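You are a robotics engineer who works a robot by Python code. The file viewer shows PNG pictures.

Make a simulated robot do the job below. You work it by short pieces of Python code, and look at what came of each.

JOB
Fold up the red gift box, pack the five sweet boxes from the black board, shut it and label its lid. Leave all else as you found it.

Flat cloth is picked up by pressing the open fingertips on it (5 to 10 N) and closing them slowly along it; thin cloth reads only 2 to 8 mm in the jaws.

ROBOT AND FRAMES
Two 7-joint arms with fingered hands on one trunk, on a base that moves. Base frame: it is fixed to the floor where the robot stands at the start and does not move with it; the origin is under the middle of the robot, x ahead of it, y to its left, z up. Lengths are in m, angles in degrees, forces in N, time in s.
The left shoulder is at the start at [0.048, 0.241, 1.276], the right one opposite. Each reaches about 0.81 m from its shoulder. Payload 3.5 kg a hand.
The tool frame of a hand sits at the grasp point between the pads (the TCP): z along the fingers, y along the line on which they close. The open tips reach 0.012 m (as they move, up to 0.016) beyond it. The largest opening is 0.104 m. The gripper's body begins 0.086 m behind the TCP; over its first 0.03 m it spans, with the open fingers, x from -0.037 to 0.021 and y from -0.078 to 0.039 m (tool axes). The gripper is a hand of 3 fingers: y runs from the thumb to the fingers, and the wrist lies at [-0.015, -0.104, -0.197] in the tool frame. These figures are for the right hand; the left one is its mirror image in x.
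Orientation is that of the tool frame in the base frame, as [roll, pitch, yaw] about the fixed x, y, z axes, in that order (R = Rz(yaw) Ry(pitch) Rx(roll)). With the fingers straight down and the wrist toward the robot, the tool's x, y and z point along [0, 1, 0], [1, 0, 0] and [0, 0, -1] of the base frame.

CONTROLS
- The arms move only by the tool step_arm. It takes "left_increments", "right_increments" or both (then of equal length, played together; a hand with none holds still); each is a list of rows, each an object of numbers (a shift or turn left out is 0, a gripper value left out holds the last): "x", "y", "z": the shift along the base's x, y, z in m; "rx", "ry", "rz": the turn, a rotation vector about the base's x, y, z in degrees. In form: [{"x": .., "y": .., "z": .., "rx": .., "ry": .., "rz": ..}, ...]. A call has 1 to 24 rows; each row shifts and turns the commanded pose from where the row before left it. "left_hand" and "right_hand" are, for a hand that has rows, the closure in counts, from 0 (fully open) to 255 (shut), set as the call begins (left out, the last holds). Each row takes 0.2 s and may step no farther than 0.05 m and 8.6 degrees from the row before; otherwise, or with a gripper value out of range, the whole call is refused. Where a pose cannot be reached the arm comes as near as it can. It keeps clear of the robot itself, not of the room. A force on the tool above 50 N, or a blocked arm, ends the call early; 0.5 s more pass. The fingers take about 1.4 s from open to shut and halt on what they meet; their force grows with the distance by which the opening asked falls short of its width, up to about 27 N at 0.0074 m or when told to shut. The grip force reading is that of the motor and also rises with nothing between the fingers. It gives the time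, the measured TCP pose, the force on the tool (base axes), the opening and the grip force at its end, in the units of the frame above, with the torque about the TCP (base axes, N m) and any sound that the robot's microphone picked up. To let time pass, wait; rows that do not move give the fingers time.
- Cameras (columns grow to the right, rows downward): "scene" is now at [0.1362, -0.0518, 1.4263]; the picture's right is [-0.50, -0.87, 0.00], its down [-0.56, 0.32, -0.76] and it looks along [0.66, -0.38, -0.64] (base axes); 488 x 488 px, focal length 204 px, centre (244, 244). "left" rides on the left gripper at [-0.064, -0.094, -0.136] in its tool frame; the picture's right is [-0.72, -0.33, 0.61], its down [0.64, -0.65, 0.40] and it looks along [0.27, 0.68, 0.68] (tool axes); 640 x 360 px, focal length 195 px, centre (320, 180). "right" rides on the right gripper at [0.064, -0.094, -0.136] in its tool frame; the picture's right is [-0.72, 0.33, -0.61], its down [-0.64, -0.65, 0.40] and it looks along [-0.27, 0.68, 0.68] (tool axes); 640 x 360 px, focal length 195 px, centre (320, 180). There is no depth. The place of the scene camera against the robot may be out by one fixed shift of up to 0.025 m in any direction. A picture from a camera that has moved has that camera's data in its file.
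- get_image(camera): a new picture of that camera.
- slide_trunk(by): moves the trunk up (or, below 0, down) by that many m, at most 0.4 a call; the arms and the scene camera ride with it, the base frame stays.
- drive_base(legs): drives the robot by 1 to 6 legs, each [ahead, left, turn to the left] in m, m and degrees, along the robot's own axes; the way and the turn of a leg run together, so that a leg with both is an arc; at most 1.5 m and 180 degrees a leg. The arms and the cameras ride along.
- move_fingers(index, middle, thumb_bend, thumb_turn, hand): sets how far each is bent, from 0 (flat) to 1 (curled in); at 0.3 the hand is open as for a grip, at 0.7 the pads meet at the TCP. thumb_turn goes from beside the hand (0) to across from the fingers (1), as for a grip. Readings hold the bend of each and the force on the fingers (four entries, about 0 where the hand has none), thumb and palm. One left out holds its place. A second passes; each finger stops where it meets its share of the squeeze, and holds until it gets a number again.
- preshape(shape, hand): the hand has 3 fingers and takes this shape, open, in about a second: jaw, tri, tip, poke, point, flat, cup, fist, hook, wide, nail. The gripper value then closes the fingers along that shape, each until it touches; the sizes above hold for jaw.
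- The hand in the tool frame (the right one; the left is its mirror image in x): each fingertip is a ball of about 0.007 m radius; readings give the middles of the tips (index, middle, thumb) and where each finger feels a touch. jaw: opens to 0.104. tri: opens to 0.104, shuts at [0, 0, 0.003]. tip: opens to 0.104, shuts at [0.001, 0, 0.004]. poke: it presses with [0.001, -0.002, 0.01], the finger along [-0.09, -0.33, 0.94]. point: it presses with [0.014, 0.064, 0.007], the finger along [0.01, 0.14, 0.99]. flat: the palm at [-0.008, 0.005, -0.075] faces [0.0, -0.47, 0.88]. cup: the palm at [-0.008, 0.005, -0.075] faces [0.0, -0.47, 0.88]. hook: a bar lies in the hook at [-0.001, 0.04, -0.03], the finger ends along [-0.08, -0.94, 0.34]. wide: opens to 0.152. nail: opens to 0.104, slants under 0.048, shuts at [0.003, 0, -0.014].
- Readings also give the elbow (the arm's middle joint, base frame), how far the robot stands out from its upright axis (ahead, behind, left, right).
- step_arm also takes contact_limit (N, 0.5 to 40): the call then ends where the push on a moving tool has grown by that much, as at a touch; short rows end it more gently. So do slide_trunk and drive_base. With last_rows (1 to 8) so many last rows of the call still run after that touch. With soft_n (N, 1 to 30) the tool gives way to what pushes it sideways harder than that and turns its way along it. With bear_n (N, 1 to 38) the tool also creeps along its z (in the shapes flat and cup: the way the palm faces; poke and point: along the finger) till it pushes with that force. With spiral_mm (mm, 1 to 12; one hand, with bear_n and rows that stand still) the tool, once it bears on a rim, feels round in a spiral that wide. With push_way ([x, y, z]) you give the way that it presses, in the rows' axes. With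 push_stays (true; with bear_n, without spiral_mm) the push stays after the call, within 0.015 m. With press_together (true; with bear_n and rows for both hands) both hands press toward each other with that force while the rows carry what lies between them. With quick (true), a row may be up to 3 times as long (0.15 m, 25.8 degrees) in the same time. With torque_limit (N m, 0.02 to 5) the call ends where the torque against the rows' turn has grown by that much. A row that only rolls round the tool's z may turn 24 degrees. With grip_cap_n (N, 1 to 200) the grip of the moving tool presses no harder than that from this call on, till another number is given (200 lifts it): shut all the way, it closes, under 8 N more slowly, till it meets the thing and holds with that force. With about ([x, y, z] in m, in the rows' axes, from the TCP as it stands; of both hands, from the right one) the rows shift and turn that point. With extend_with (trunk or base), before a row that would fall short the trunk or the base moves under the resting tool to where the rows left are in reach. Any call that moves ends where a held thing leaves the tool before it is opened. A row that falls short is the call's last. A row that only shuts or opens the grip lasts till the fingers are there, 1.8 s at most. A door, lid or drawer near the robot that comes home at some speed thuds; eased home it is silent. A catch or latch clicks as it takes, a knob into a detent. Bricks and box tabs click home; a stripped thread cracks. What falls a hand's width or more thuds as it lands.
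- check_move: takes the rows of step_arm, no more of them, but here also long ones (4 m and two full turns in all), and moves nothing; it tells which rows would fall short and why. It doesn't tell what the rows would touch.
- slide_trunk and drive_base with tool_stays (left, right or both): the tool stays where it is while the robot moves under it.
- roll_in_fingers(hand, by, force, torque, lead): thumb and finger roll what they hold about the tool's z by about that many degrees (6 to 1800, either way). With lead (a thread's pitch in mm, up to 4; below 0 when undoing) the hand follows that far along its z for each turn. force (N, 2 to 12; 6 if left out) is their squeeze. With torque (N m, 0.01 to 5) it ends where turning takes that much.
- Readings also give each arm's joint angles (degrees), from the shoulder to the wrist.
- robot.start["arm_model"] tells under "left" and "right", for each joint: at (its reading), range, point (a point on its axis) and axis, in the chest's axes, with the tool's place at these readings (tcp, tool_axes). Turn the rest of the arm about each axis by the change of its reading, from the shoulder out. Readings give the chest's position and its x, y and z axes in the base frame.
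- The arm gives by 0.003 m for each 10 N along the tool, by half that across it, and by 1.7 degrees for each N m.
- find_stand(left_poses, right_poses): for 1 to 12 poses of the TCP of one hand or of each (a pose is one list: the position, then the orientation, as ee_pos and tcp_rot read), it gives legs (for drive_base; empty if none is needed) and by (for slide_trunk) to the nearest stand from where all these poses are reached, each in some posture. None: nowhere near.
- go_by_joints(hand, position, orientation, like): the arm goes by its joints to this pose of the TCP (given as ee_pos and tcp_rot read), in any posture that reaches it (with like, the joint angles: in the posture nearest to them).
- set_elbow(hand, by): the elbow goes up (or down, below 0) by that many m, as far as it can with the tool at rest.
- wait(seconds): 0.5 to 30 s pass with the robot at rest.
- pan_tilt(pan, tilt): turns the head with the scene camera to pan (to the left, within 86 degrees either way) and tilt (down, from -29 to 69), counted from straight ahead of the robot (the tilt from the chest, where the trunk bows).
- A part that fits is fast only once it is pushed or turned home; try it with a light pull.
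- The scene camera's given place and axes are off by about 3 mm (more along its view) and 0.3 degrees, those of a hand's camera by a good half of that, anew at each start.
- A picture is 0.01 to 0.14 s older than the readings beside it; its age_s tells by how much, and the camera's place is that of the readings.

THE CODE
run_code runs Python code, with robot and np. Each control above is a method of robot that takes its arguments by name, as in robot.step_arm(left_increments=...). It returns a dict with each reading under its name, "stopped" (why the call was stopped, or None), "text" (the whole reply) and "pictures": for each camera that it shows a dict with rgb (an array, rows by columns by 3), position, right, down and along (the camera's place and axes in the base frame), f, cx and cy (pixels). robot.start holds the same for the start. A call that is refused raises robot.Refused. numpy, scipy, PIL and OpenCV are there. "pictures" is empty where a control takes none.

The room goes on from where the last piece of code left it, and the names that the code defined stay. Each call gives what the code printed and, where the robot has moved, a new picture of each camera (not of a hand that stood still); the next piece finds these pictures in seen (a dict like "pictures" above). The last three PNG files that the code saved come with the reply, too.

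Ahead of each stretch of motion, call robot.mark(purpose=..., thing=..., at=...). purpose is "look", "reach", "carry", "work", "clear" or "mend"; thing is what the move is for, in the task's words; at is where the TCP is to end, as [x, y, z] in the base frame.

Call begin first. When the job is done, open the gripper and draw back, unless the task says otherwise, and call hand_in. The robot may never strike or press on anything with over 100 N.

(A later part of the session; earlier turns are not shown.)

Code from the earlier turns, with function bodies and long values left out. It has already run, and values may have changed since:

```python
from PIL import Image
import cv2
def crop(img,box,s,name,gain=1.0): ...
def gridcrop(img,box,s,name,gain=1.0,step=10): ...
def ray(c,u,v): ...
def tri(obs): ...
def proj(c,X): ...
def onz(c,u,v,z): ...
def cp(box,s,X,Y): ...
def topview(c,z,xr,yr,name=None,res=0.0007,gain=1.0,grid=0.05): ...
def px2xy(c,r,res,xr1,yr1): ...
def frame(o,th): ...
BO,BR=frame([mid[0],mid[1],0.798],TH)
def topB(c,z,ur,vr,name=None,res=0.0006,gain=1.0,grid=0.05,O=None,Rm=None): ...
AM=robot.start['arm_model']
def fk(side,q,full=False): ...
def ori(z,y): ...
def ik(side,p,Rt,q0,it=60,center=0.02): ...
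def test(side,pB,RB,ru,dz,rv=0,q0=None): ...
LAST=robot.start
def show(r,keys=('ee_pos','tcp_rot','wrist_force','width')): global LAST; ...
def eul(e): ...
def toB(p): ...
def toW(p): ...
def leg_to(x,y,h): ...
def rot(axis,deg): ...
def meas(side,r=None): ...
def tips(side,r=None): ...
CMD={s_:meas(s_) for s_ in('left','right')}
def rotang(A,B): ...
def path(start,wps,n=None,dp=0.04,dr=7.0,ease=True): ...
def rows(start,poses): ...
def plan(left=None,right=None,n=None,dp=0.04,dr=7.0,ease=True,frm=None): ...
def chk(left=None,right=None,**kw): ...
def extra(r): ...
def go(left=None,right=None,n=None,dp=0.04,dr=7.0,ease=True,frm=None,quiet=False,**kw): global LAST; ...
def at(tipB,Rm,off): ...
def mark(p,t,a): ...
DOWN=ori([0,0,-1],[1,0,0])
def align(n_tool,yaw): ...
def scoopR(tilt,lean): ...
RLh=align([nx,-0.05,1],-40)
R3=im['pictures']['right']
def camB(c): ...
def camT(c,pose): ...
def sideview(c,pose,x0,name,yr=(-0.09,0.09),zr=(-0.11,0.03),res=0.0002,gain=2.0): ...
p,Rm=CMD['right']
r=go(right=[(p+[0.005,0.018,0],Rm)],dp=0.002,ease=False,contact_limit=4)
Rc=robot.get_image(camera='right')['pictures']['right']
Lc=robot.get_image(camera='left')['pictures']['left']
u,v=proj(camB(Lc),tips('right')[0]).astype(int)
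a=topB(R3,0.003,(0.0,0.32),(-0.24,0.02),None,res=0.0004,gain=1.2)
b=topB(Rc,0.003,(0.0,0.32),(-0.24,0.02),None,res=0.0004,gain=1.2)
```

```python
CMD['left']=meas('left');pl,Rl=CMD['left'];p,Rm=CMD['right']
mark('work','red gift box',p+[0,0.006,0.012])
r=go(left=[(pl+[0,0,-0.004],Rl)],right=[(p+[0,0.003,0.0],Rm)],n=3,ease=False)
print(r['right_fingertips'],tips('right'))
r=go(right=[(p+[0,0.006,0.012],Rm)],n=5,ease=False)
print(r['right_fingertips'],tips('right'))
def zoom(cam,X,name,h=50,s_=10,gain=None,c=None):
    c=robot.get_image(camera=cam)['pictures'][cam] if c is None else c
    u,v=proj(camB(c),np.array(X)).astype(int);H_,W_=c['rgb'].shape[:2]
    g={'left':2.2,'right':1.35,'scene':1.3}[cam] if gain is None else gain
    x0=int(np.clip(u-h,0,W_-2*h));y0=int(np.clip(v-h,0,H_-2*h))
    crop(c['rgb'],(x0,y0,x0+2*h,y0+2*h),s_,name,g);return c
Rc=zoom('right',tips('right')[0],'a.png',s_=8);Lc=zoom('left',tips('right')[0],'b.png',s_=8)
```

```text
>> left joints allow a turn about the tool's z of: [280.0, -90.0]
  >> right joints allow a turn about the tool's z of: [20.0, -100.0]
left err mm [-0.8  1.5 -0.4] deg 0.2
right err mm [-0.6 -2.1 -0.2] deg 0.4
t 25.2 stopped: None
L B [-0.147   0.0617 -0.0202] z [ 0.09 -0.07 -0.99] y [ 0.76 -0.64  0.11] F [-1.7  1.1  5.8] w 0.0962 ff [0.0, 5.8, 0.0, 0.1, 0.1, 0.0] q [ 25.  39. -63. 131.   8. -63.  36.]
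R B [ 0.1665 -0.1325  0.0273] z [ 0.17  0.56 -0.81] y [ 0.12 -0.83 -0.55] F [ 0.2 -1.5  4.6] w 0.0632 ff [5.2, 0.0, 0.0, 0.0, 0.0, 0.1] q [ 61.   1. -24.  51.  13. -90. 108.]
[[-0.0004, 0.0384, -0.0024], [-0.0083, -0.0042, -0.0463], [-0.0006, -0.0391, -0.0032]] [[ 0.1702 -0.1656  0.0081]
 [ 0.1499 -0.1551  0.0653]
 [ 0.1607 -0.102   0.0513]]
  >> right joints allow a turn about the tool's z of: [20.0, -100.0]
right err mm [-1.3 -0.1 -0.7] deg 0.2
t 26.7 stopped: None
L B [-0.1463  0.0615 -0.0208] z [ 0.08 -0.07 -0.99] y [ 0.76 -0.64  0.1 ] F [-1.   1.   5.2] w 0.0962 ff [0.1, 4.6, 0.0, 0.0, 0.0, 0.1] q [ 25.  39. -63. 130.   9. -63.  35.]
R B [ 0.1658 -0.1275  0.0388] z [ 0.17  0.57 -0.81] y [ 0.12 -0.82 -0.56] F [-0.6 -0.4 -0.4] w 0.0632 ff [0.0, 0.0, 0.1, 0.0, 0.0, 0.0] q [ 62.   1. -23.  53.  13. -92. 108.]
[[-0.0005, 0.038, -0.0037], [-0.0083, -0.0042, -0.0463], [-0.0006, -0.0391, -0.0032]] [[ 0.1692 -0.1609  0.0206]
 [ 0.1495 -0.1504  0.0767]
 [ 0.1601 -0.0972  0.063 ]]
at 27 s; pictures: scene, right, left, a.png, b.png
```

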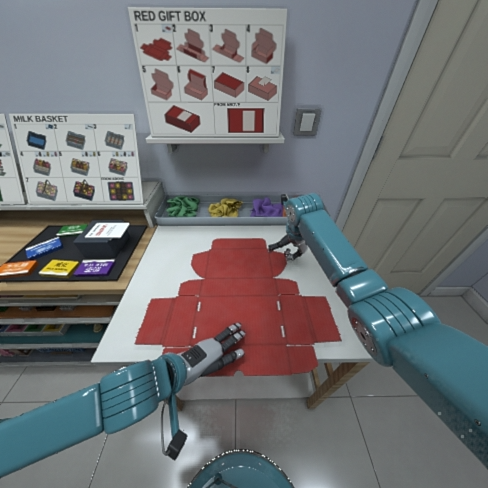

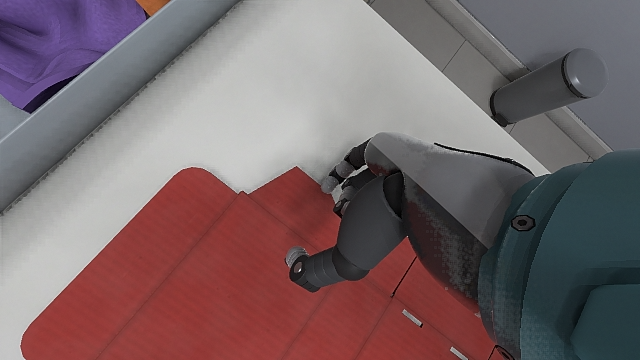

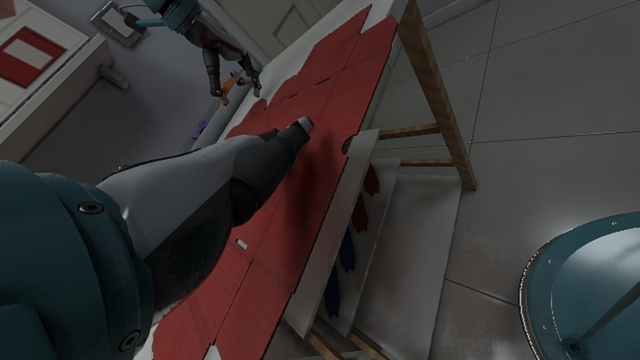

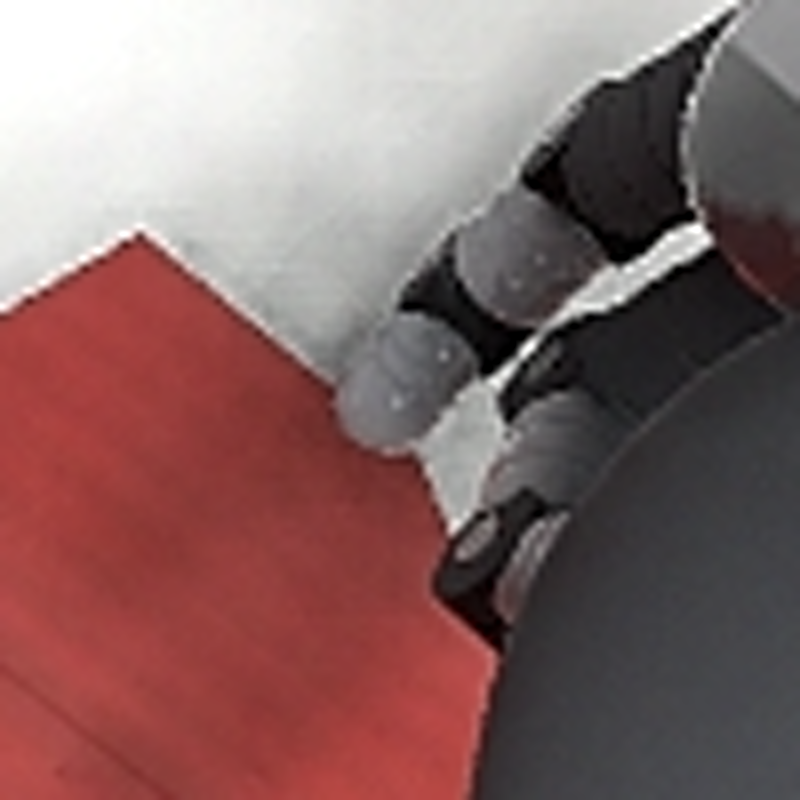

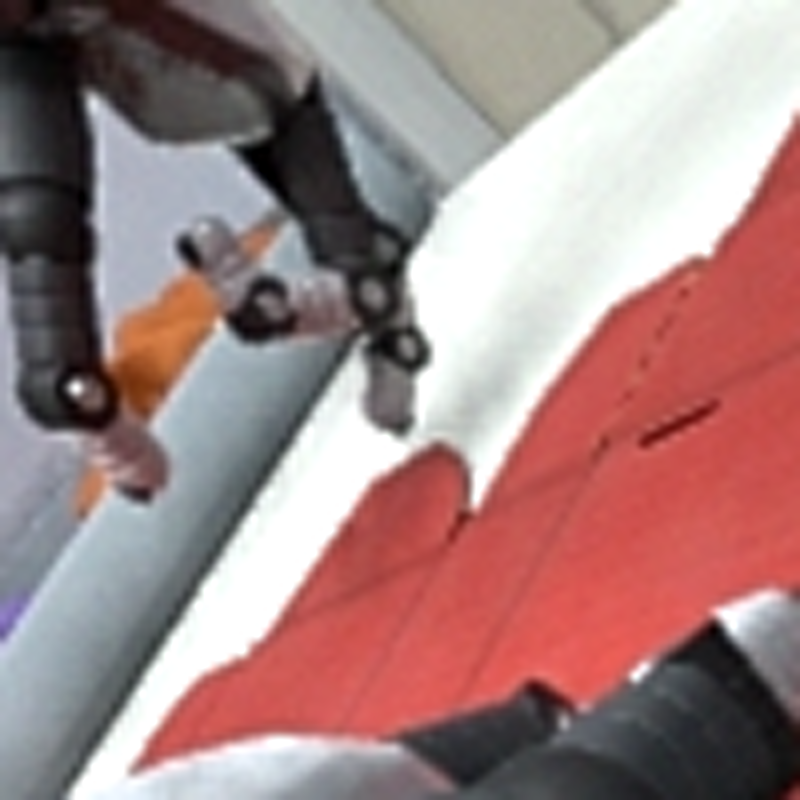

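```python
RI=np.array(LAST['right_fingertips'][0])
RS=scoopR(51,5)
w=[at([0.178,-0.176,0.017],RS,RI)]
mark('mend','red gift box',at([0.178,-0.176,0.009],RS,RI)[0])
r=go(right=w,dr=6)
print(r['right_fingertips'],tips('right'))
p,Rm=CMD['right']
r=go(right=[(p+[0,0,-0.011],Rm)],dp=0.0015,ease=False,contact_limit=2.5)
print(r['right_fingertips'],tips('right'))
Lc=zoom('left',tips('right')[0],'b.png',h=35,s_=12)
```

```text
>> right joints allow a turn about the tool's z of: [0.0, -120.0]
right err mm [-2.9  1.4 -1.5] deg 0.4
t 28.0 stopped: None
L B [-0.1462  0.0612 -0.0207] z [ 0.08 -0.07 -0.99] y [ 0.76 -0.64  0.1 ] F [-0.1  0.9  5.2] w 0.0962 ff [0.1, 5.0, 0.0, 0.0, 0.0, 0.1] q [ 25.  39. -63. 130.   9. -63.  35.]
R B [ 0.1732 -0.1478  0.0426] z [ 0.05  0.78 -0.62] y [ 0.06 -0.63 -0.78] F [-0.2 -0.3  0.3] w 0.0632 ff [0.0, 0.1, 0.1, 0.1, 0.0, 0.1] q [ 72.   3. -13.  29.  26. -86.  93.]
[[-0.0005, 0.038, -0.0037], [-0.0083, -0.0042, -0.0463], [-0.0006, -0.0391, -0.0032]] [[ 0.175  -0.1745  0.0154]
 [ 0.1623 -0.1812  0.0741]
 [ 0.17   -0.1258  0.0749]]
  >> right joints allow a turn about the tool's z of: [0.0, -110.0]
  >> stopped in row 7 (right hand): the force on the tool changed by as much as was asked; the commanded pose now lies on the row's line, as far along as the tool got
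right err mm [-1.6  0.8  4.6] deg 0.3
t 29.8 stopped: stopped in row 7 (right hand): the force on the tool changed by as much as was asked; the commanded pose now lies on the row's line, as far along as the tool got
L B [-0.146   0.0606 -0.0198] z [ 0.09 -0.07 -0.99] y [ 0.76 -0.64  0.11] F [ 0.5 -0.4  3.2] w 0.0962 ff [0.0, 2.6, 0.0, 0.0, 0.0, 0.0] q [ 25.  39. -63. 131.   8. -63.  36.]
R B [ 0.1746 -0.1484  0.0377] z [ 0.05  0.78 -0.63] y [ 0.07 -0.63 -0.77] F [-0.3 -0.5  1. ] w 0.0638 ff [1.9, 0.0, 0.0, 0.0, 0.1, 0.0] q [ 72.   3. -13.  28.  26. -85.  92.]
[[0.0006, 0.0377, -0.0016], [-0.0083, -0.0042, -0.0463], [-0.0006, -0.0391, -0.0032]] [[ 0.1776 -0.1734  0.0096]
 [ 0.1637 -0.1818  0.0693]
 [ 0.1713 -0.1263  0.0699]]
at 30 s; pictures: scene, right, b.png
```

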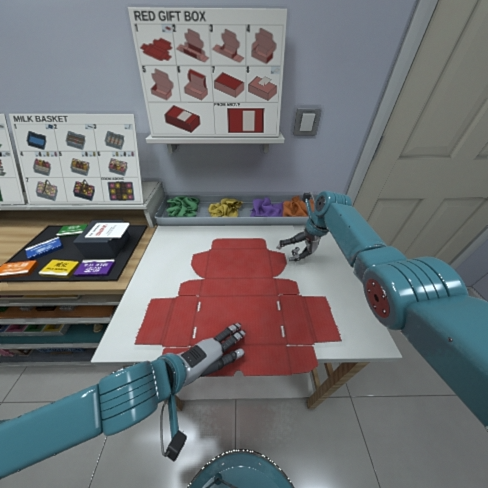

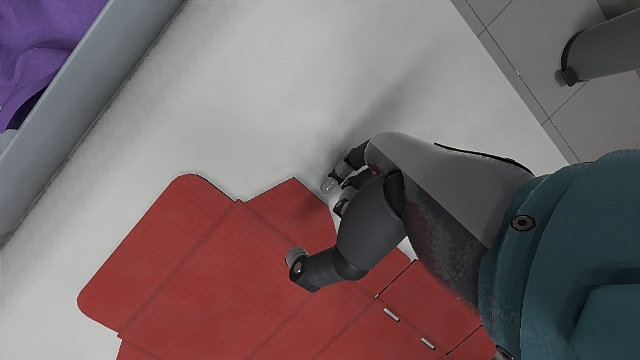

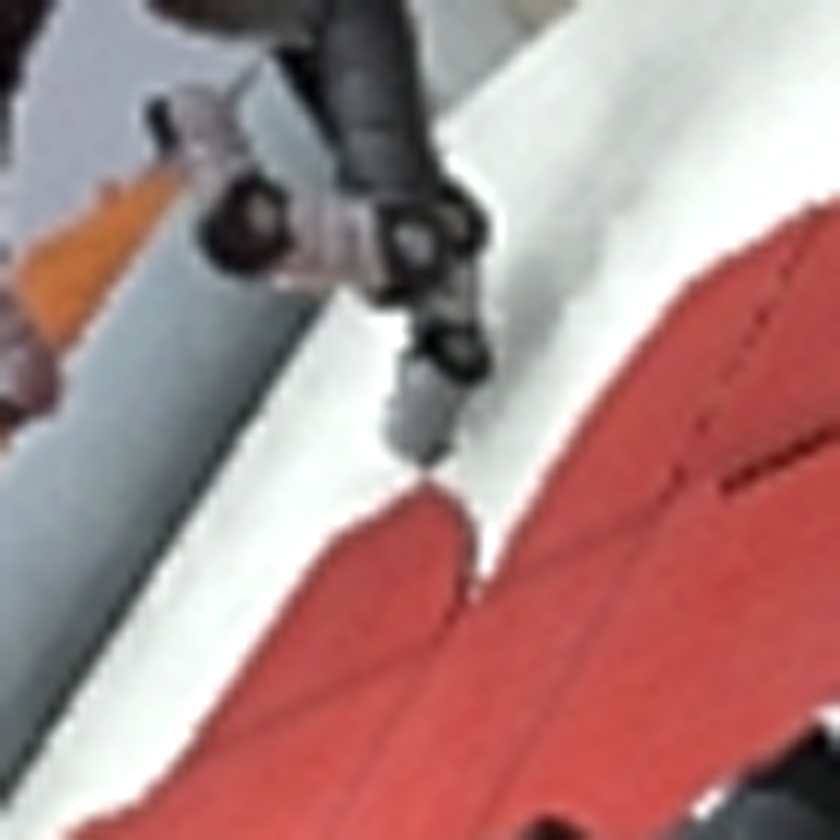

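```python
CMD['left']=meas('left');pl,Rl=CMD['left'];p,Rm=CMD['right']
mark('work','red gift box',p+[0,0.013,0])
r=go(left=[(pl+[0,0,-0.006],Rl)],right=[(p+[0,0.002,-0.0015],Rm),(p+[0,0.0125,-0.0015],Rm)],n=8,ease=False)
print(r['right_fingertips'],tips('right'))
print([l for l in r['text'].split('\n') if 'touch' in l])
Rc=zoom('right',tips('right')[0],'a.png',h=35,s_=12);Lc=zoom('left',tips('right')[0],'b.png',h=35,s_=12)
```

```text
>> left joints allow a turn about the tool's z of: [280.0, -90.0]
  >> right joints allow a turn about the tool's z of: [0.0, -110.0]
left err mm [-0.4 -0.7  0.5] deg 0.7
right err mm [ 0.9 -3.1  1.4] deg 0.4
t 31.8 stopped: None
L B [-0.1464  0.06   -0.0253] z [ 0.1  -0.08 -0.99] y [ 0.76 -0.64  0.13] F [-1.2  1.4  4.5] w 0.0962 ff [0.0, 5.4, 0.0, 0.0, 0.0, 0.0] q [ 24.  40. -63. 130.   7. -61.  36.]
R B [ 0.1755 -0.1391  0.0376] z [ 0.05  0.77 -0.63] y [ 0.07 -0.63 -0.77] F [-0.6 -2.6  3.3] w 0.0633 ff [6.1, 0.0, 0.0, 0.0, 0.0, 0.0] q [ 73.   1. -13.  26.  26. -84.  93.]
[[0.0001, 0.0376, -0.0031], [-0.0083, -0.0042, -0.0463], [-0.0006, -0.0391, -0.0032]] [[ 0.1779 -0.1653  0.0106]
 [ 0.1644 -0.1723  0.0693]
 [ 0.1721 -0.1168  0.0697]]
['left_touch: [-, [0.0114, 0.1059, -0.0162], -]', 'right_touch: [[0.0029, 0.0438, 0.0004], -, -]']
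at 32 s; pictures: scene, right, left, a.png, b.png
```

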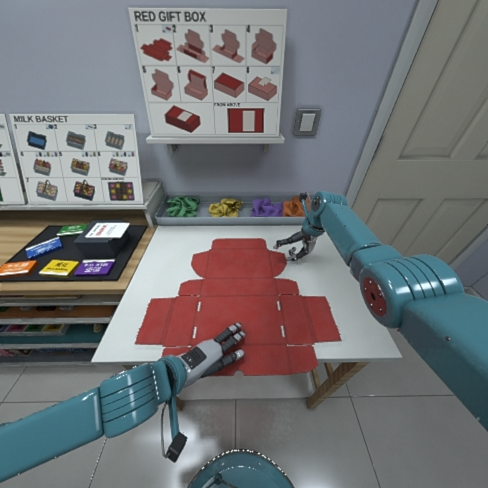

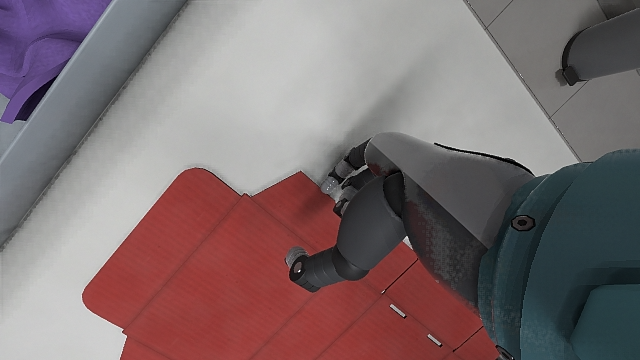

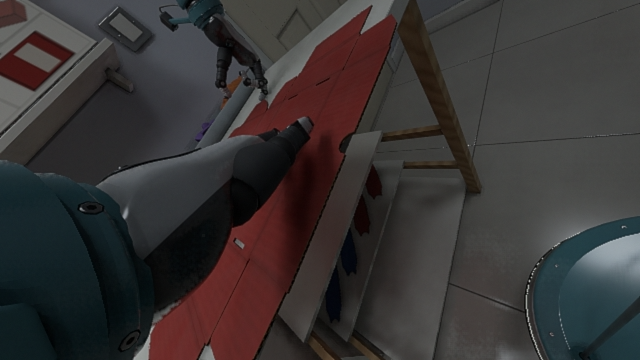

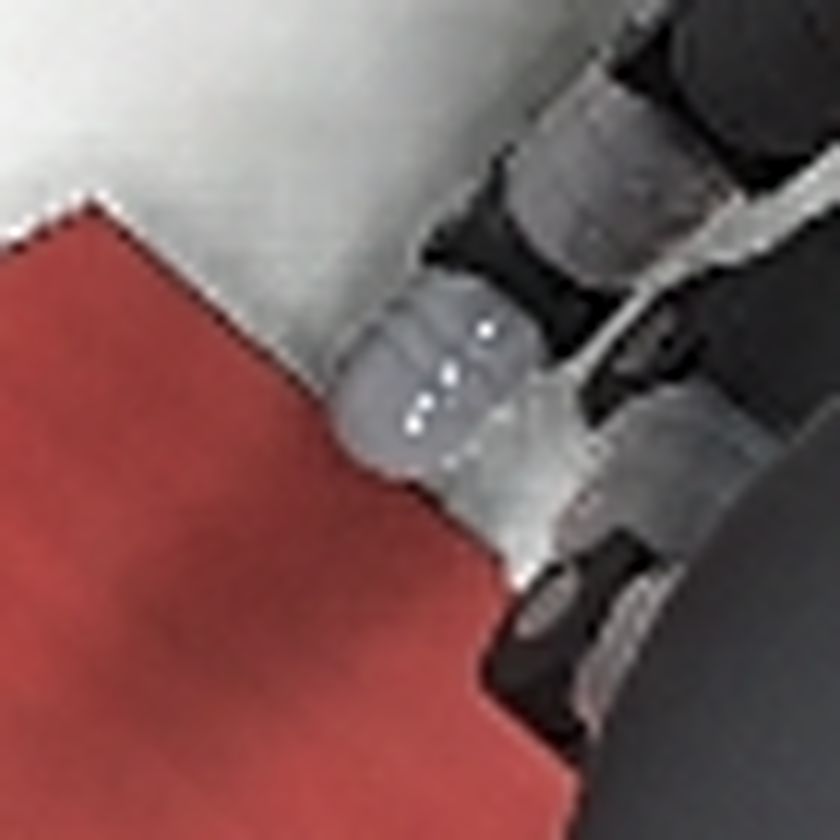

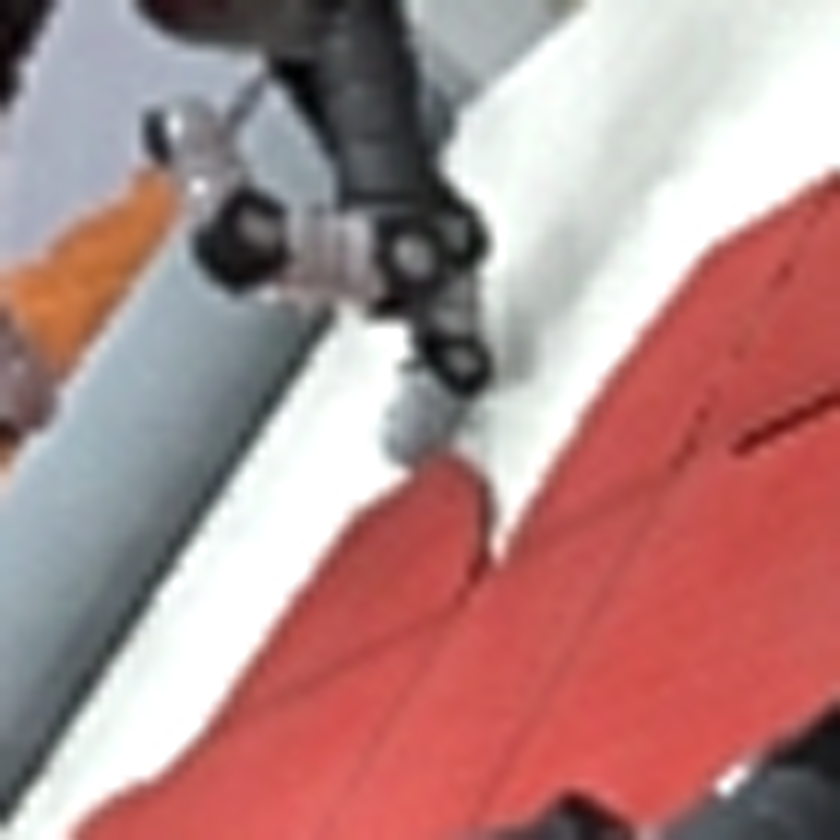

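```python
p,Rm=CMD['right']
r=go(right=[(p+[0,0.001,0.003],Rm),(p+[0,0.002,0.011],Rm)],n=8,ease=False)
print(r['right_fingertips'],tips('right'))
def touch(r=None):
    print([l for l in (r or LAST)['text'].split('\n') if 'touch:' in l])
touch()
Rc=zoom('right',tips('right')[0],'a.png',h=35,s_=12);Lc=zoom('left',tips('right')[0],'b.png',h=35,s_=12)
```

```text
>> right joints allow a turn about the tool's z of: [0.0, -120.0]
right err mm [ 0.3  0.2 -1. ] deg 0.1
t 33.8 stopped: None
L B [-0.1444  0.0609 -0.0241] z [ 0.1  -0.08 -0.99] y [ 0.76 -0.64  0.13] F [0.4 0.6 6.9] w 0.0962 ff [0.1, 6.3, 0.1, 0.0, 0.0, 0.0] q [ 24.  40. -63. 130.   6. -61.  36.]
R B [ 0.1749 -0.1337  0.0462] z [ 0.05  0.78 -0.63] y [ 0.06 -0.63 -0.78] F [-0.  -0.2  0.8] w 0.0637 ff [0.1, 0.0, 0.1, 0.0, 0.1, 0.0] q [ 72.   1. -13.  30.  26. -86.  94.]
[[0.0, 0.0385, -0.0018], [-0.0083, -0.0042, -0.0463], [-0.0006, -0.0391, -0.0032]] [[ 0.1773 -0.1593  0.0175]
 [ 0.164  -0.1671  0.0778]
 [ 0.1716 -0.1116  0.0785]]
['left_touch: [-, [0.0114, 0.1062, -0.0149], -]']
at 34 s; pictures: scene, right, a.png, b.png
```

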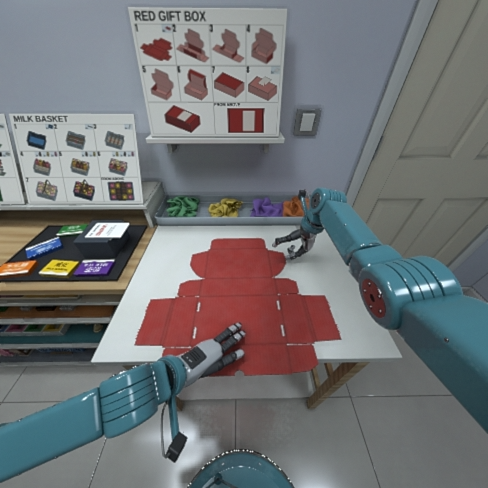

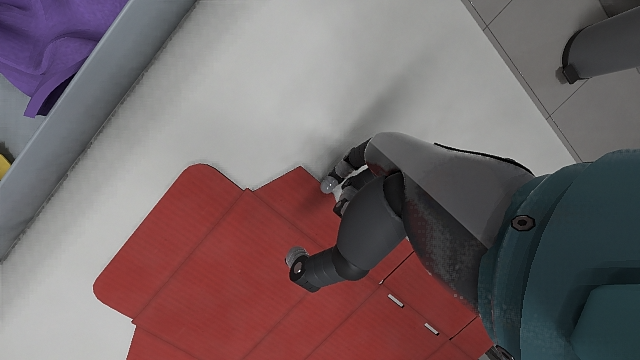

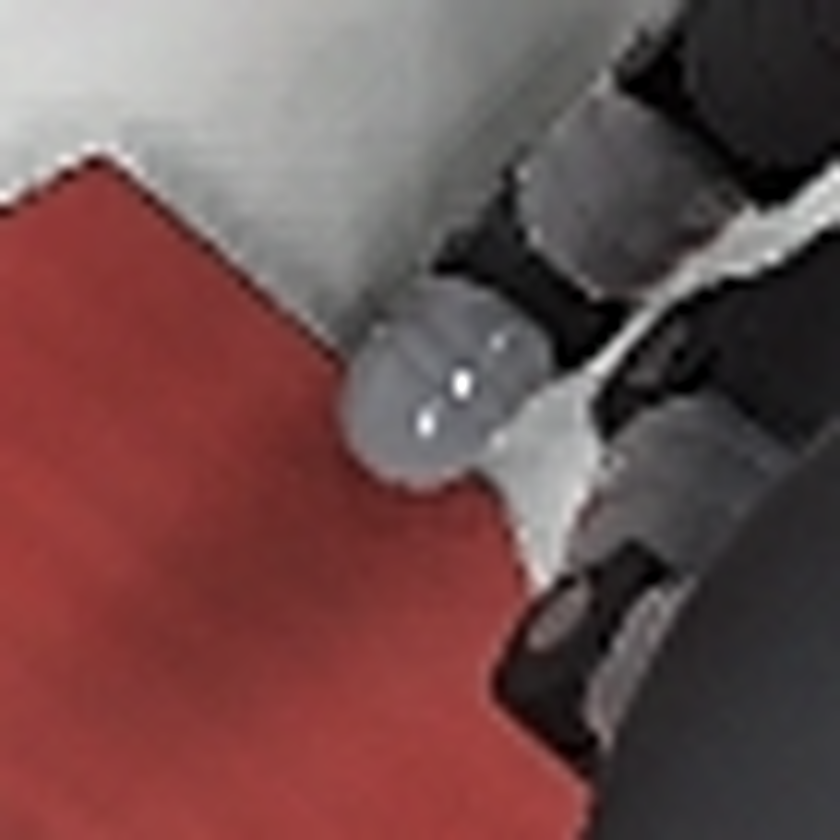

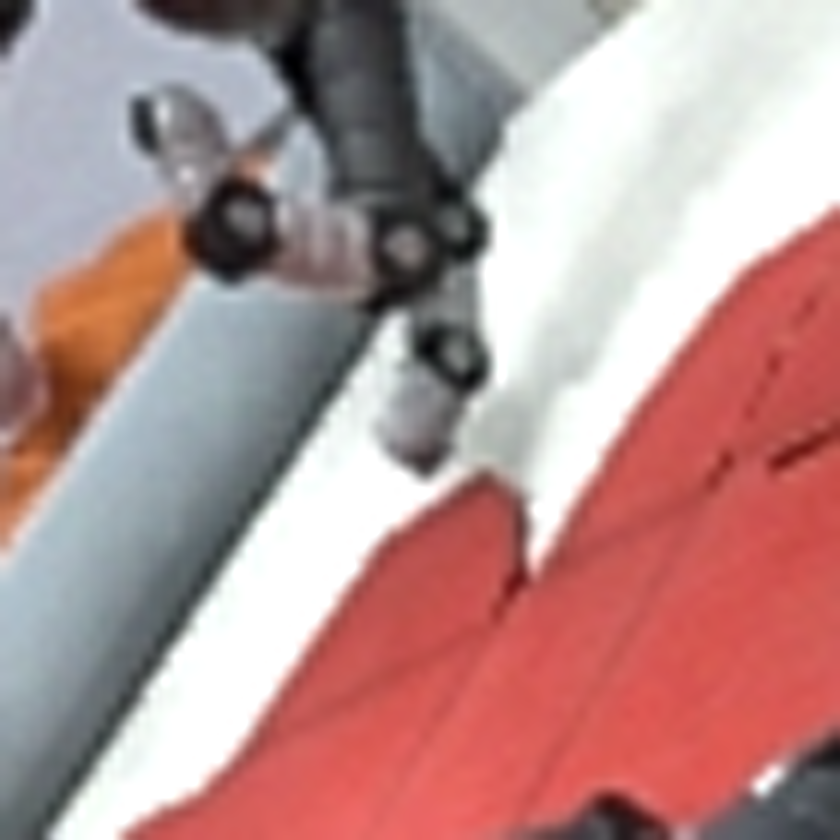

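```python
def chestB(r=None):
    r=LAST if r is None else r
    return toB(r['chest position']),BR.T@np.array(r['chest axes']).T
def T(side,pose,q0=None,ch=None,lab=''):
    cp_,C=chestB() if ch is None else ch
    q,e,er,el=ik(side,C.T@(np.array(pose[0])-cp_),C.T@pose[1],LAST[side+'_joint angles'] if q0 is None else q0)
    rg=np.array(AM[side]['range'])
    print(lab,q.round(0),'e',round(e,3),round(er,1),'margin',round(np.minimum(q-rg[:,0],rg[:,1]-q).min()),'elbow',(C@el+cp_).round(2),'wrist',(pose[0]+pose[1]@[0,-0.104,-0.197]).round(2))
    return q
LM=np.array([0.0103,0.1058,-0.0194])
for yaw in(-45,-60,-75):
    for v in(0.035,0.08):
        T('left',at([-0.19,v,-0.02],align([0,-0.05,1],yaw),LM),lab=f'L {yaw} {v}')
for tilt,lean in((51,5),(51,25),(65,15),(65,30),(40,30)):
    T('right',at([0.005,-0.06,0.011],scoopR(tilt,lean),RI),lab=f'R {tilt} {lean}')
for yaw in(0,):
    T('left',([-0.107,-0.06,0.04],DOWN),lab='pinch')
print(chestB())
```

```text
L -45 0.035 [  5.  51. -67. 141.  -8. -58.  37.] e 0.0 0.0 margin 3 elbow [-0.42  0.46  0.17] wrist [-0.35  0.18  0.15]
L -45 0.08 [  3.  63. -64. 142.  -8. -48.  42.] e 0.0 0.0 margin 2 elbow [-0.42  0.5   0.22] wrist [-0.35  0.23  0.15]
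L -60 0.035 [ 17.  59. -68. 138.  14. -45.  21.] e 0.0 0.0 margin 6 elbow [-0.38  0.49  0.2 ] wrist [-0.31  0.22  0.15]
L -60 0.08 [ 15.  69. -67. 138.  16. -35.  20.] e 0.0 0.0 margin 6 elbow [-0.39  0.51  0.25] wrist [-0.31  0.26  0.15]
L -75 0.035 [ 32.  62. -75. 132.  41. -38.  -5.] e 0.0 0.0 margin 12 elbow [-0.34  0.5   0.23] wrist [-0.26  0.24  0.15]
L -75 0.08 [ 33.  71. -76. 131.  51. -30. -15.] e 0.0 0.0 margin 13 elbow [-0.36  0.52  0.27] wrist [-0.26  0.29  0.15]
R 51 5 [  42.   12.  -37.   97.   39. -103.  134.] e 0.0 0.0 margin 12 elbow [-0.23 -0.28  0.14] wrist [-0.01 -0.12  0.24]
R 51 25 [ 23.   5. -28. 113.  12. -94. 120.] e 0.0 0.0 margin 21 elbow [-0.32 -0.25  0.09] wrist [-0.09 -0.12  0.22]
R 65 15 [ 29.  14. -25. 106.  40. -90. 121.] e 0.0 0.0 margin 25 elbow [-0.29 -0.3   0.11] wrist [-0.05 -0.18  0.21]
R 65 30 [ 16.  11. -21. 114.  28. -79. 111.] e 0.0 0.0 margin 30 elbow [-0.35 -0.28  0.09] wrist [-0.1  -0.18  0.19]
R 40 30 [ 20.  -2. -32. 112.  -9. -95. 119.] e 0.0 0.0 margin 20 elbow [-0.34 -0.21  0.09] wrist [-0.11 -0.08  0.22]
pinch [  25.   -8.  -58.  110.  -23. -105.   50.] e 0.0 0.0 margin 10 elbow [-0.32  0.17  0.1 ] wrist [-0.21 -0.06  0.24]
(array([-0.4368,  0.0017,  0.3815]), array([[ 0.9886,  0.0019,  0.1502],
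       [-0.0018,  1.    , -0.0003],
       [-0.1501,  0.    ,  0.9887]]))
at 34 s; pictures: none, as the robot has not moved
```

```python
CMD={s_:meas(s_) for s_ in('left','right')}
RLf=align([0,-0.05,1],-55);RH=scoopR(52,20)
tl=tips('left')[1];tr=tips('right')[0]
Lw=[at([tl[0],tl[1],0.03],RLh,LM),at([-0.175,0.04,0.028],RLf,LM),at([-0.19,0.04,0.005],RLf,LM),at([-0.188,0.04,-0.026],RLf,LM)]
Rw=[at([0.15,-0.15,0.04],RS,RI),at([0.02,-0.065,0.035],RH,RI),at([0.008,-0.06,0.02],RH,RI)]
chk(Lw,Rw)
mark('reach','red gift box',Lw[-1][0])
r=go(Lw,Rw,dp=0.025)
print(tips('left'),tips('right'))
```

```text
left hand would fall short: row 2 (row 2: joint 4 at its end (1 is at the shoulder); short by 0.022 m and 3.0 degrees; another posture of the arm reaches the last pose; with extend_with the robot looks for a place from which the rows are in reach)
left fingertips at the last pose, as now bent (base frame): [[0.347, -0.349, 0.772], [0.372, -0.342, 0.767], [0.3, -0.337, 0.793]]
right fingertips at the last pose, as now bent (base frame): [[0.578, -0.42, 0.817], [0.549, -0.432, 0.872], [0.552, -0.375, 0.875]]
  >> left hand out of reach, approached as far as the arm can: row 6 (row 6: joint 4 at its end (1 is at the shoulder); short by 0.009 m and 1.0 degrees)
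  >> left joints allow a turn about the tool's z of: [230.0, 0.0]
  >> right joints allow a turn about the tool's z of: [100.0, -200.0]
left err mm [ 38.1 -13.6  48.7] deg 4.0
right err mm [ 66.7 -39.3  16.4] deg 6.0
t 35.5 stopped: None
L B [-0.2184  0.1063 -0.002 ] z [ 0.01 -0.02 -1.  ] y [ 0.62 -0.78  0.02] F [ 0.6 -1.   0.2] w 0.0962 ff [0.0, 0.1, 0.1, 0.0, 0.0, 0.1] q [ 23.  54. -64. 144.  17. -62.  29.]
R B [ 0.0657 -0.0729  0.0626] z [ 0.15  0.78 -0.6 ] y [ 0.19 -0.62 -0.76] F [0.6 0.3 0.1] w 0.0637 ff [0.0, 0.0, 0.0, 0.0, 0.0, 0.0] q [ 44.  13. -29.  93.  34. -98. 123.]
[[-0.1677  0.0239  0.0249]
 [-0.1436  0.0314  0.0192]
 [-0.2145  0.0378  0.0459]] [[ 0.0727 -0.0983  0.0345]
 [ 0.0499 -0.1066  0.0917]
 [ 0.0573 -0.0511  0.0941]]
at 36 s; pictures: scene, right, left
```

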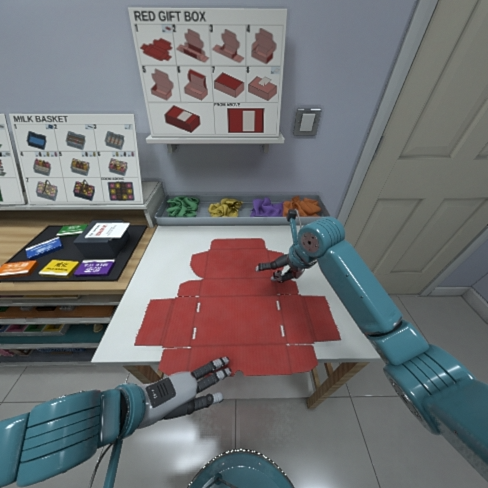

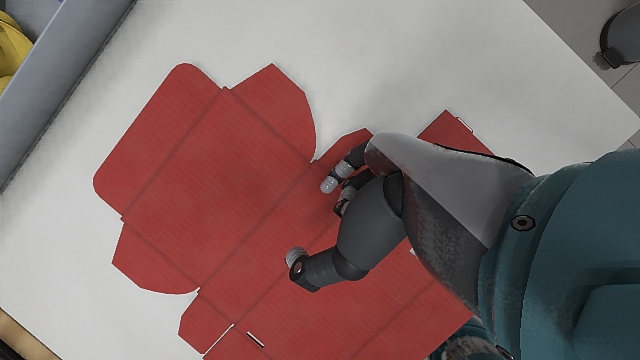

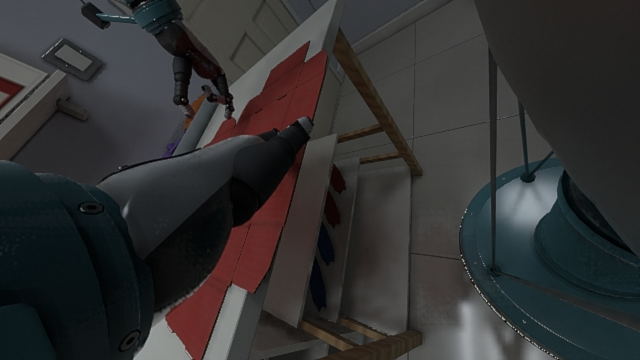

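```python
def ok(left=None,right=None,quiet=True):
    ST,PP,N=plan(left,right,dp=0.05,dr=12,ease=False,frm='meas')
    if N>24: ST,PP,N=plan(left,right,dp=0.05*N/22,dr=12*N/22,ease=False,frm='meas')
    r=robot.check_move(**{k+'_increments':rows(ST[k],PP[k]) for k in PP})
    good='every row is in reach' in r['text']
    if not good or not quiet: print(r['text'].split('\n')[0:2])
    return good
mark('reach','red gift box',Lw[-1][0])
r=robot.slide_trunk(by=0.10,tool_stays='both');extra(r);show(r);print(chestB())
CMD={s_:meas(s_) for s_ in('left','right')}
Lw=[at([-0.178,0.04,0.024],RLf,LM),at([-0.19,0.04,0.005],RLf,LM),at([-0.188,0.04,-0.026],RLf,LM)]
Rw=[at([0.02,-0.065,0.033],RH,RI),at([0.008,-0.06,0.02],RH,RI)]
if ok(Lw,Rw):
    r=go(Lw,Rw,dp=0.02)
    print(tips('left'),tips('right'))
```

```text
t 37.6 stopped: None
L B [-0.2194  0.1055 -0.0021] z [ 0.01 -0.02 -1.  ] y [ 0.62 -0.78  0.02] F [-1.   0.1 -0.2] w 0.0962 ff [0.1, 0.1, 0.0, 0.1, 0.0, 0.0] q [ 18.  48. -69. 122.  13. -44.  26.]
R B [ 0.0651 -0.0724  0.0622] z [ 0.15  0.78 -0.6 ] y [ 0.19 -0.62 -0.76] F [0.7 0.  0.2] w 0.0637 ff [0.0, 0.1, 0.0, 0.1, 0.0, 0.1] q [ 39.  10. -32.  72.  32. -79. 115.]
(array([-0.4631,  0.0003,  0.4786]), array([[ 0.997 ,  0.0019,  0.0779],
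       [-0.0019,  1.    , -0.0002],
       [-0.0779,  0.    ,  0.997 ]]))
  >> left joints allow a turn about the tool's z of: [50.0, -100.0]
  >> right joints allow a turn about the tool's z of: [100.0, -170.0]
left err mm [-0.6  1.2  0.5] deg 0.4
right err mm [-1.  -0.5 -0.2] deg 0.3
t 39.1 stopped: None
L B [-0.2571  0.1211 -0.0502] z [ 0.03 -0.04 -1.  ] y [ 0.57 -0.82  0.06] F [-0.3  0.1  0.5] w 0.0962 ff [0.0, 0.0, 0.0, 0.0, 0.0, 0.0] q [ 10.  49. -70. 115.   4. -32.  25.]
R B [-0.002  -0.0342  0.046 ] z [ 0.21  0.79 -0.58] y [ 0.27 -0.61 -0.74] F [ 0.8 -1.   0.4] w 0.0637 ff [0.1, 0.1, 0.1, 0.1, 0.1, 0.0] q [ 27.  13. -39.  90.  24. -75. 126.]
[[-0.2122  0.0364 -0.0202]
 [-0.1875  0.0423 -0.0254]
 [-0.2586  0.0536 -0.0008]] [[ 0.0079 -0.0593  0.0185]
 [-0.0209 -0.0681  0.0729]
 [-0.0138 -0.0127  0.0766]]
at 39 s; pictures: scene, right, left
```

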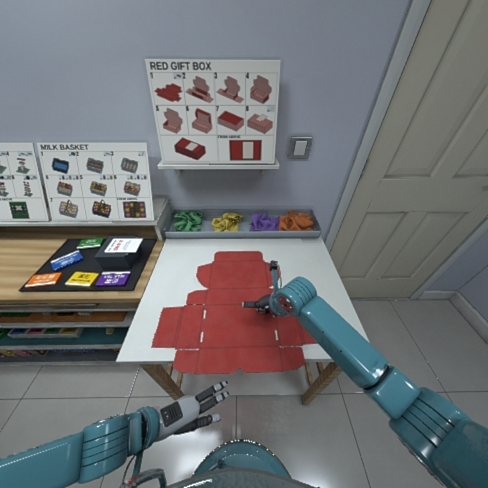

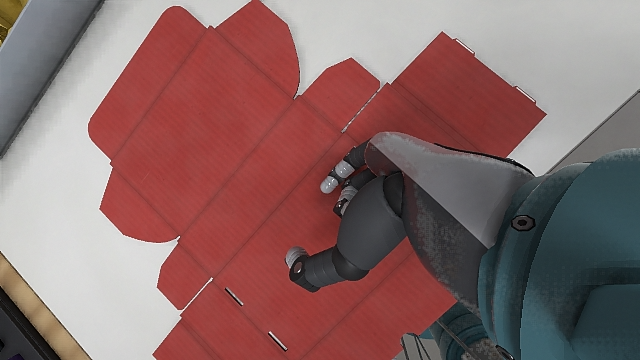

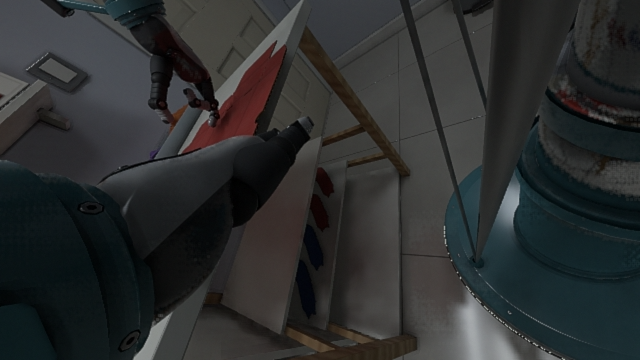

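```python
R4=seen['right']
topB(R4,0.003,(-0.18,0.32),(-0.29,0.24),'a.png',res=0.0004,gain=1.25,grid=0.02)
```

```text
at 39 s; pictures: a.png
```

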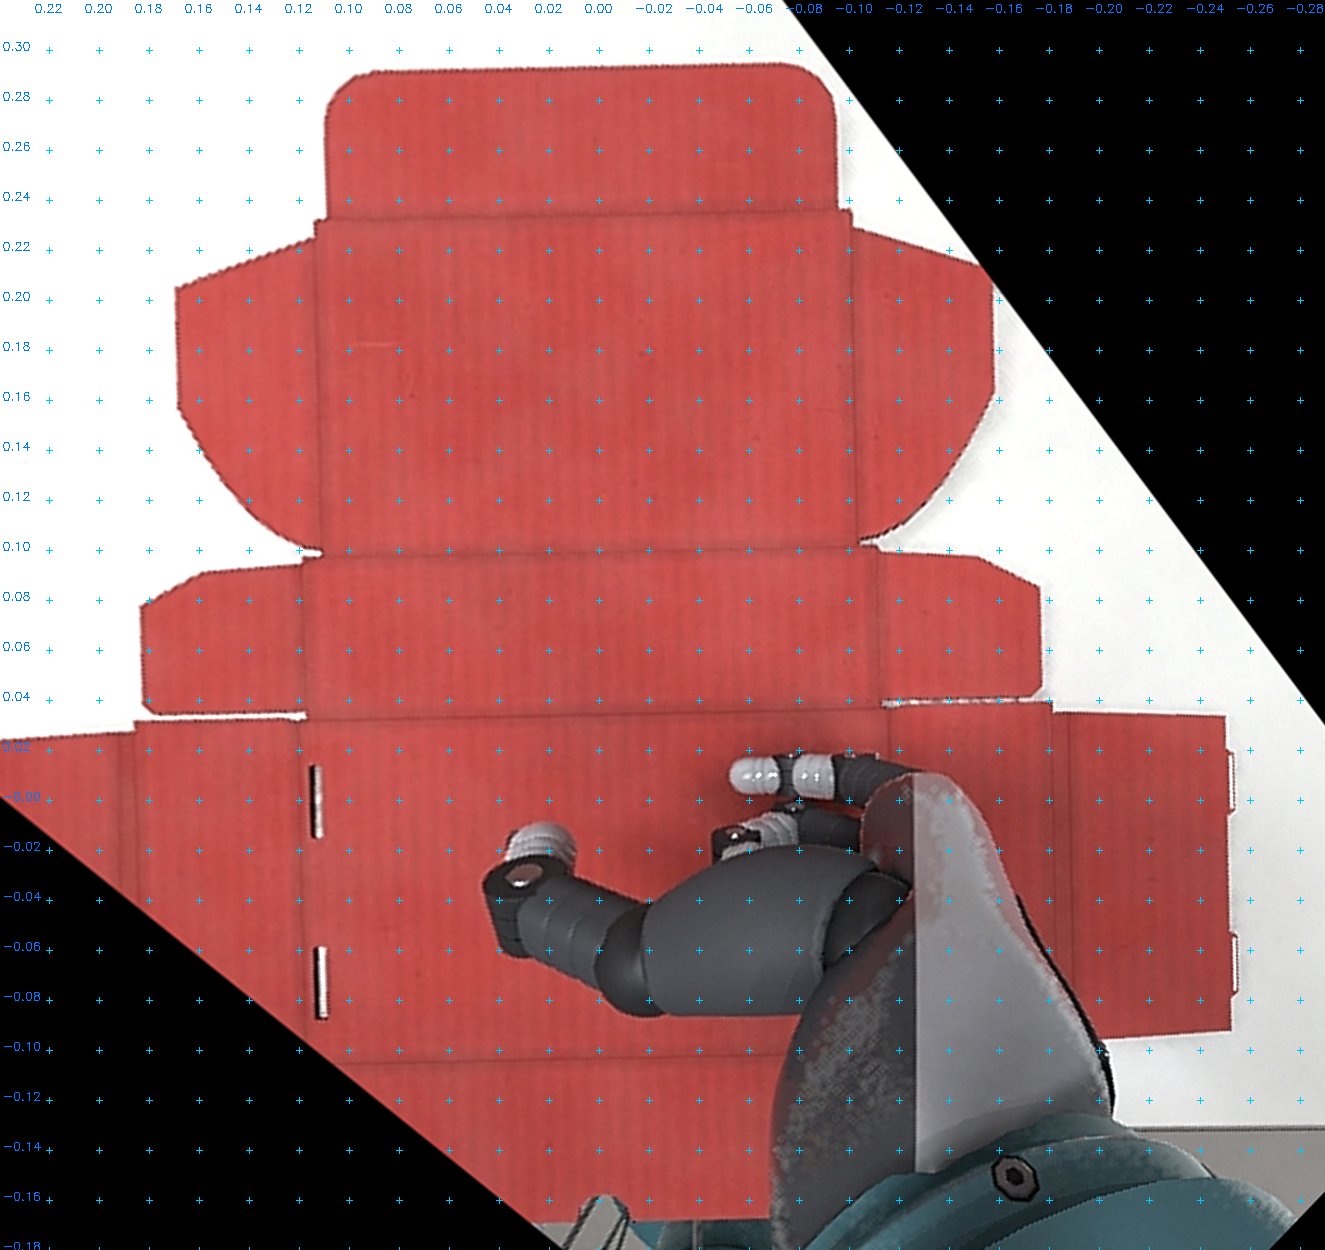

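```python
HD=0.0697;HW=0.119;WH=0.0655;EW=0.116;LL=0.136;LW=0.108;OH=0.0665;SP=0.0065;IH=0.063
def H4(Rm=np.eye(3),p=(0,0,0)):
    M=np.eye(4);M[:3,:3]=Rm;M[:3,3]=p;return M
def hinge(p,dirdeg,ang):
    # child frame: x outward from the crease, z = inside face; folds up by ang
    return H4(rot([0,0,1],dirdeg)@rot([0,1,0],-ang),(p[0],p[1],0))
def rect(l,w): return [(0,-w),(l,-w),(l,w),(0,w)]
EAR=[(0,0.003),(0.061,0.003),(0.065,0.007),(0.065,0.046),(0.04,0.060),(0,0.062)]
FLAP=[(0,0.003),(0.012,0.006),(0.026,0.017),(0.043,0.037),(0.057,0.06),(0.057,0.108),(0,0.129)]
TUCK=[(0,-0.103),(0.04,-0.103),(0.053,-0.097),(0.059,-0.084),(0.059,0.084),(0.053,0.097),(0.04,0.103),(0,0.103)]
BX=dict(u=-0.0345,v=0.001,w=0.003,yaw=1.1,roll=0,pitch=0,F=0,B=0,FL=0,FR=0,BL=0,BR=0,lid=0,DL=0,DR=0,T=0,OL=0,SL=0,IL=0,OR=0,SR=0,IR=0)
def panels(b=None):
    b=BX if b is None else b
    M=H4(rot([0,0,1],b['yaw'])@rot([0,1,0],b['pitch'])@rot([1,0,0],b['roll']),(b['u'],b['v'],b['w']));Pn={}
    Pn['base']=(M,[(-HD,-HW),(HD,-HW),(HD,HW),(-HD,HW)])
    F=M@hinge((-HD,0),180,b['F']);B=M@hinge((HD,0),0,b['B'])
    Pn['F']=(F,rect(WH,EW));Pn['B']=(B,rect(WH,EW))
    for k,Wm,sg in(('FL',F,-1),('FR',F,1),('BL',B,1),('BR',B,-1)):
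        Pn[k]=(Wm@hinge((0,sg*EW),sg*90,b[k]),[(x,-sg*y) for x,y in EAR])
    Ld=B@hinge((WH,0),0,b['lid']);Pn['lid']=(Ld,rect(LL,LW))
    for k,sg in(('DL',1),('DR',-1)): Pn[k]=(Ld@hinge((0,sg*LW),sg*90,b[k]),[(x,-sg*y) for x,y in FLAP])
    Pn['T']=(Ld@hinge((LL,0),0,b['T']),TUCK)
    for k,sg in(('L',1),('R',-1)):
        O=M@hinge((0,sg*HW),sg*90,b['O'+k]);Sx=O@hinge((OH,0),0,b['S'+k]);I=Sx@hinge((SP,0),0,b['I'+k])
        Pn['O'+k]=(O,rect(OH,0.070));Pn['S'+k]=(Sx,rect(SP,0.066));Pn['I'+k]=(I,[(0,-0.066),(IH,-0.063),(IH,0.063),(0,0.066)])
    return Pn
def pt(name,x,y,z=0,b=None): return (panels(b)[name][0]@[x,y,z,1])[:3]
def polys(b=None): return {k:np.array([(M@[x,y,0,1])[:3] for x,y in pl]) for k,(M,pl) in panels(b).items()}
GAIN={'left':2.0,'right':1.25,'scene':1.25}
def overlay(cam,name,b=None,c=None,maxs=900,pad=12,only=None,draw=True):
    c=robot.get_image(camera=cam)['pictures'][cam] if c is None else c
    cb=camB(c);Hh,Ww=c['rgb'].shape[:2];segs=[]
    for k,pl in polys(b).items():
        if only and k not in only: continue
        for i in range(len(pl)):
            X=np.linspace(pl[i],pl[(i+1)%len(pl)],12);X=X[(X-cb['position'])@cb['along']>0.02]
            if len(X)>1: segs.append(proj(cb,X))
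    A=np.vstack(segs);A=A[(A[:,0]>0)&(A[:,0]<Ww)&(A[:,1]>0)&(A[:,1]<Hh)]
    if len(A)==0: print(cam,'box not in view');return c
    x0,y0=np.maximum(A.min(0)-pad,0).astype(int);x1,y1=np.minimum(A.max(0)+pad,[Ww,Hh]).astype(int)
    s_=min(maxs/(x1-x0),maxs/(y1-y0),9)
    im=np.clip(c['rgb'][y0:y1,x0:x1]*GAIN[cam],0,255).astype(np.uint8);im=np.ascontiguousarray(cv2.resize(im,None,fx=s_,fy=s_,interpolation=cv2.INTER_CUBIC))
    if draw:
        for sg in segs: cv2.polylines(im,[np.round((sg-[x0,y0])*s_).clip(-1e4,1e4).astype(np.int32)],False,(0,255,255),1,cv2.LINE_AA)
    Image.fromarray(im).save(name);print(cam,'crop',x0,y0,round(s_,3));return c
def WD(v): return (BR@np.array(v,float)).tolist()
def press(side,n_,way=(0,0,-1),nrows=4,**kw):
    r=robot.step_arm(**{side+'_increments':[{'x':0}]*nrows},bear_n=n_,push_way=WD(way),push_stays=True,**kw);extra(r);show(r);CMD[side]=meas(side);return r
p,Rm=CMD['right']
mark('work','red gift box',p+[0,0,-0.009])
r=go(right=[(p+[0,0,-0.007],Rm)],n=2,quiet=True)
r=press('right',6,nrows=5);print(tips('right'));touch()
```

```text
>> right joints allow a turn about the tool's z of: [100.0, -160.0]
  >> right joints allow a turn about the tool's z of: [100.0, -160.0]
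t 41.4 stopped: None
L B [-0.2573  0.1212 -0.05  ] z [ 0.03 -0.04 -1.  ] y [ 0.57 -0.82  0.06] F [ 0.2 -0.   0.4] w 0.0962 ff [0.1, 0.0, 0.1, 0.1, 0.1, 0.1] q [ 10.  49. -70. 115.   4. -32.  25.]
R B [-0.0013 -0.0341  0.0377] z [ 0.22  0.79 -0.58] y [ 0.27 -0.62 -0.74] F [-0.4 -1.5  6.9] w 0.0629 ff [7.4, 0.1, 0.1, 0.0, 0.1, 0.0] q [ 26.  13. -40.  89.  23. -73. 126.]
[[ 0.0076 -0.0596  0.0118]
 [-0.0202 -0.0679  0.0647]
 [-0.0132 -0.0125  0.0682]]
['right_touch: [[-0.0053, 0.0422, -0.0008], -, -]']
at 41 s; pictures: scene, right
```

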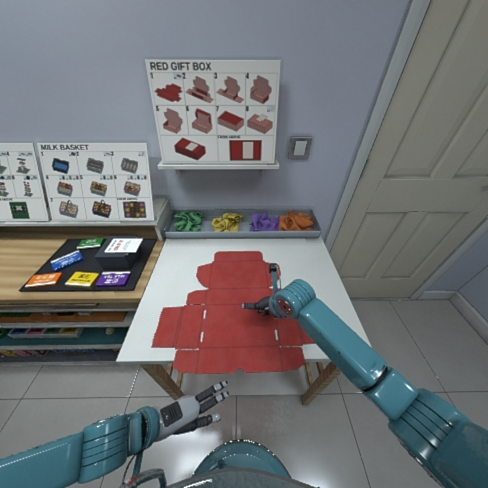

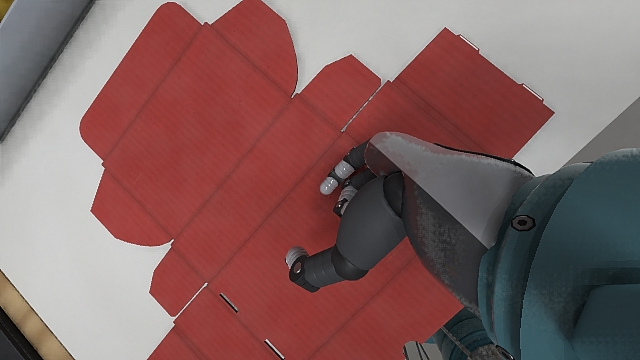

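```python
def frontTip(th,r_=0.048,v=0.04,off=0.009):
    b=dict(BX,F=th);return pt('F',r_,-v,-off,b)
Lw=[at([-0.156,0.04,-0.026],RLf,LM)]+[at(frontTip(t),RLf,LM) for t in(0,15,30,45,60)]
print([frontTip(t) for t in (0,60,120)])
mark('work','red gift box',at(frontTip(120),RLf,LM)[0])
if ok(Lw):
    r=go(Lw,dp=0.012)
    print(tips('left'));touch()
    overlay('left','a.png',dict(BX,F=60),maxs=800);overlay('scene','b.png',dict(BX,F=60),maxs=800)
```

```text
[array([-0.1529,  0.0387, -0.006 ]), array([-0.1367,  0.039 ,  0.0401]), array([-0.0888,  0.04  ,  0.0491])]
  >> left joints allow a turn about the tool's z of: [260.0, -120.0]
left err mm [-0.7  2.3  0.3] deg 0.4
t 44.0 stopped: None
L B [-0.2059  0.1212  0.0157] z [ 0.03 -0.04 -1.  ] y [ 0.57 -0.82  0.05] F [-3.2  2.2 -1.7] w 0.0962 ff [0.0, 3.6, 0.0, 0.0, 0.0, 0.0] q [ 22.  53. -71. 123.  20. -40.  21.]
R B [ 0.0025 -0.033   0.0483] z [ 0.22  0.79 -0.58] y [ 0.29 -0.62 -0.73] F [ 4.1 -0.   8.8] w 0.0634 ff [9.7, 0.0, 0.0, 0.0, 0.0, 0.0] q [ 27.  13. -39.  90.  23. -74. 126.]
[[-0.1617  0.036   0.0454]
 [-0.1361  0.0403  0.0409]
 [-0.2079  0.0534  0.0648]]
['left_touch: [-, [0.0145, 0.0865, -0.0487], -]', 'right_touch: [[-0.0041, 0.0461, -0.0009], -, -]']
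left crop 167 35 2.462
scene crop 144 239 4.061
at 44 s; pictures: scene, right, left, a.png, b.png
```

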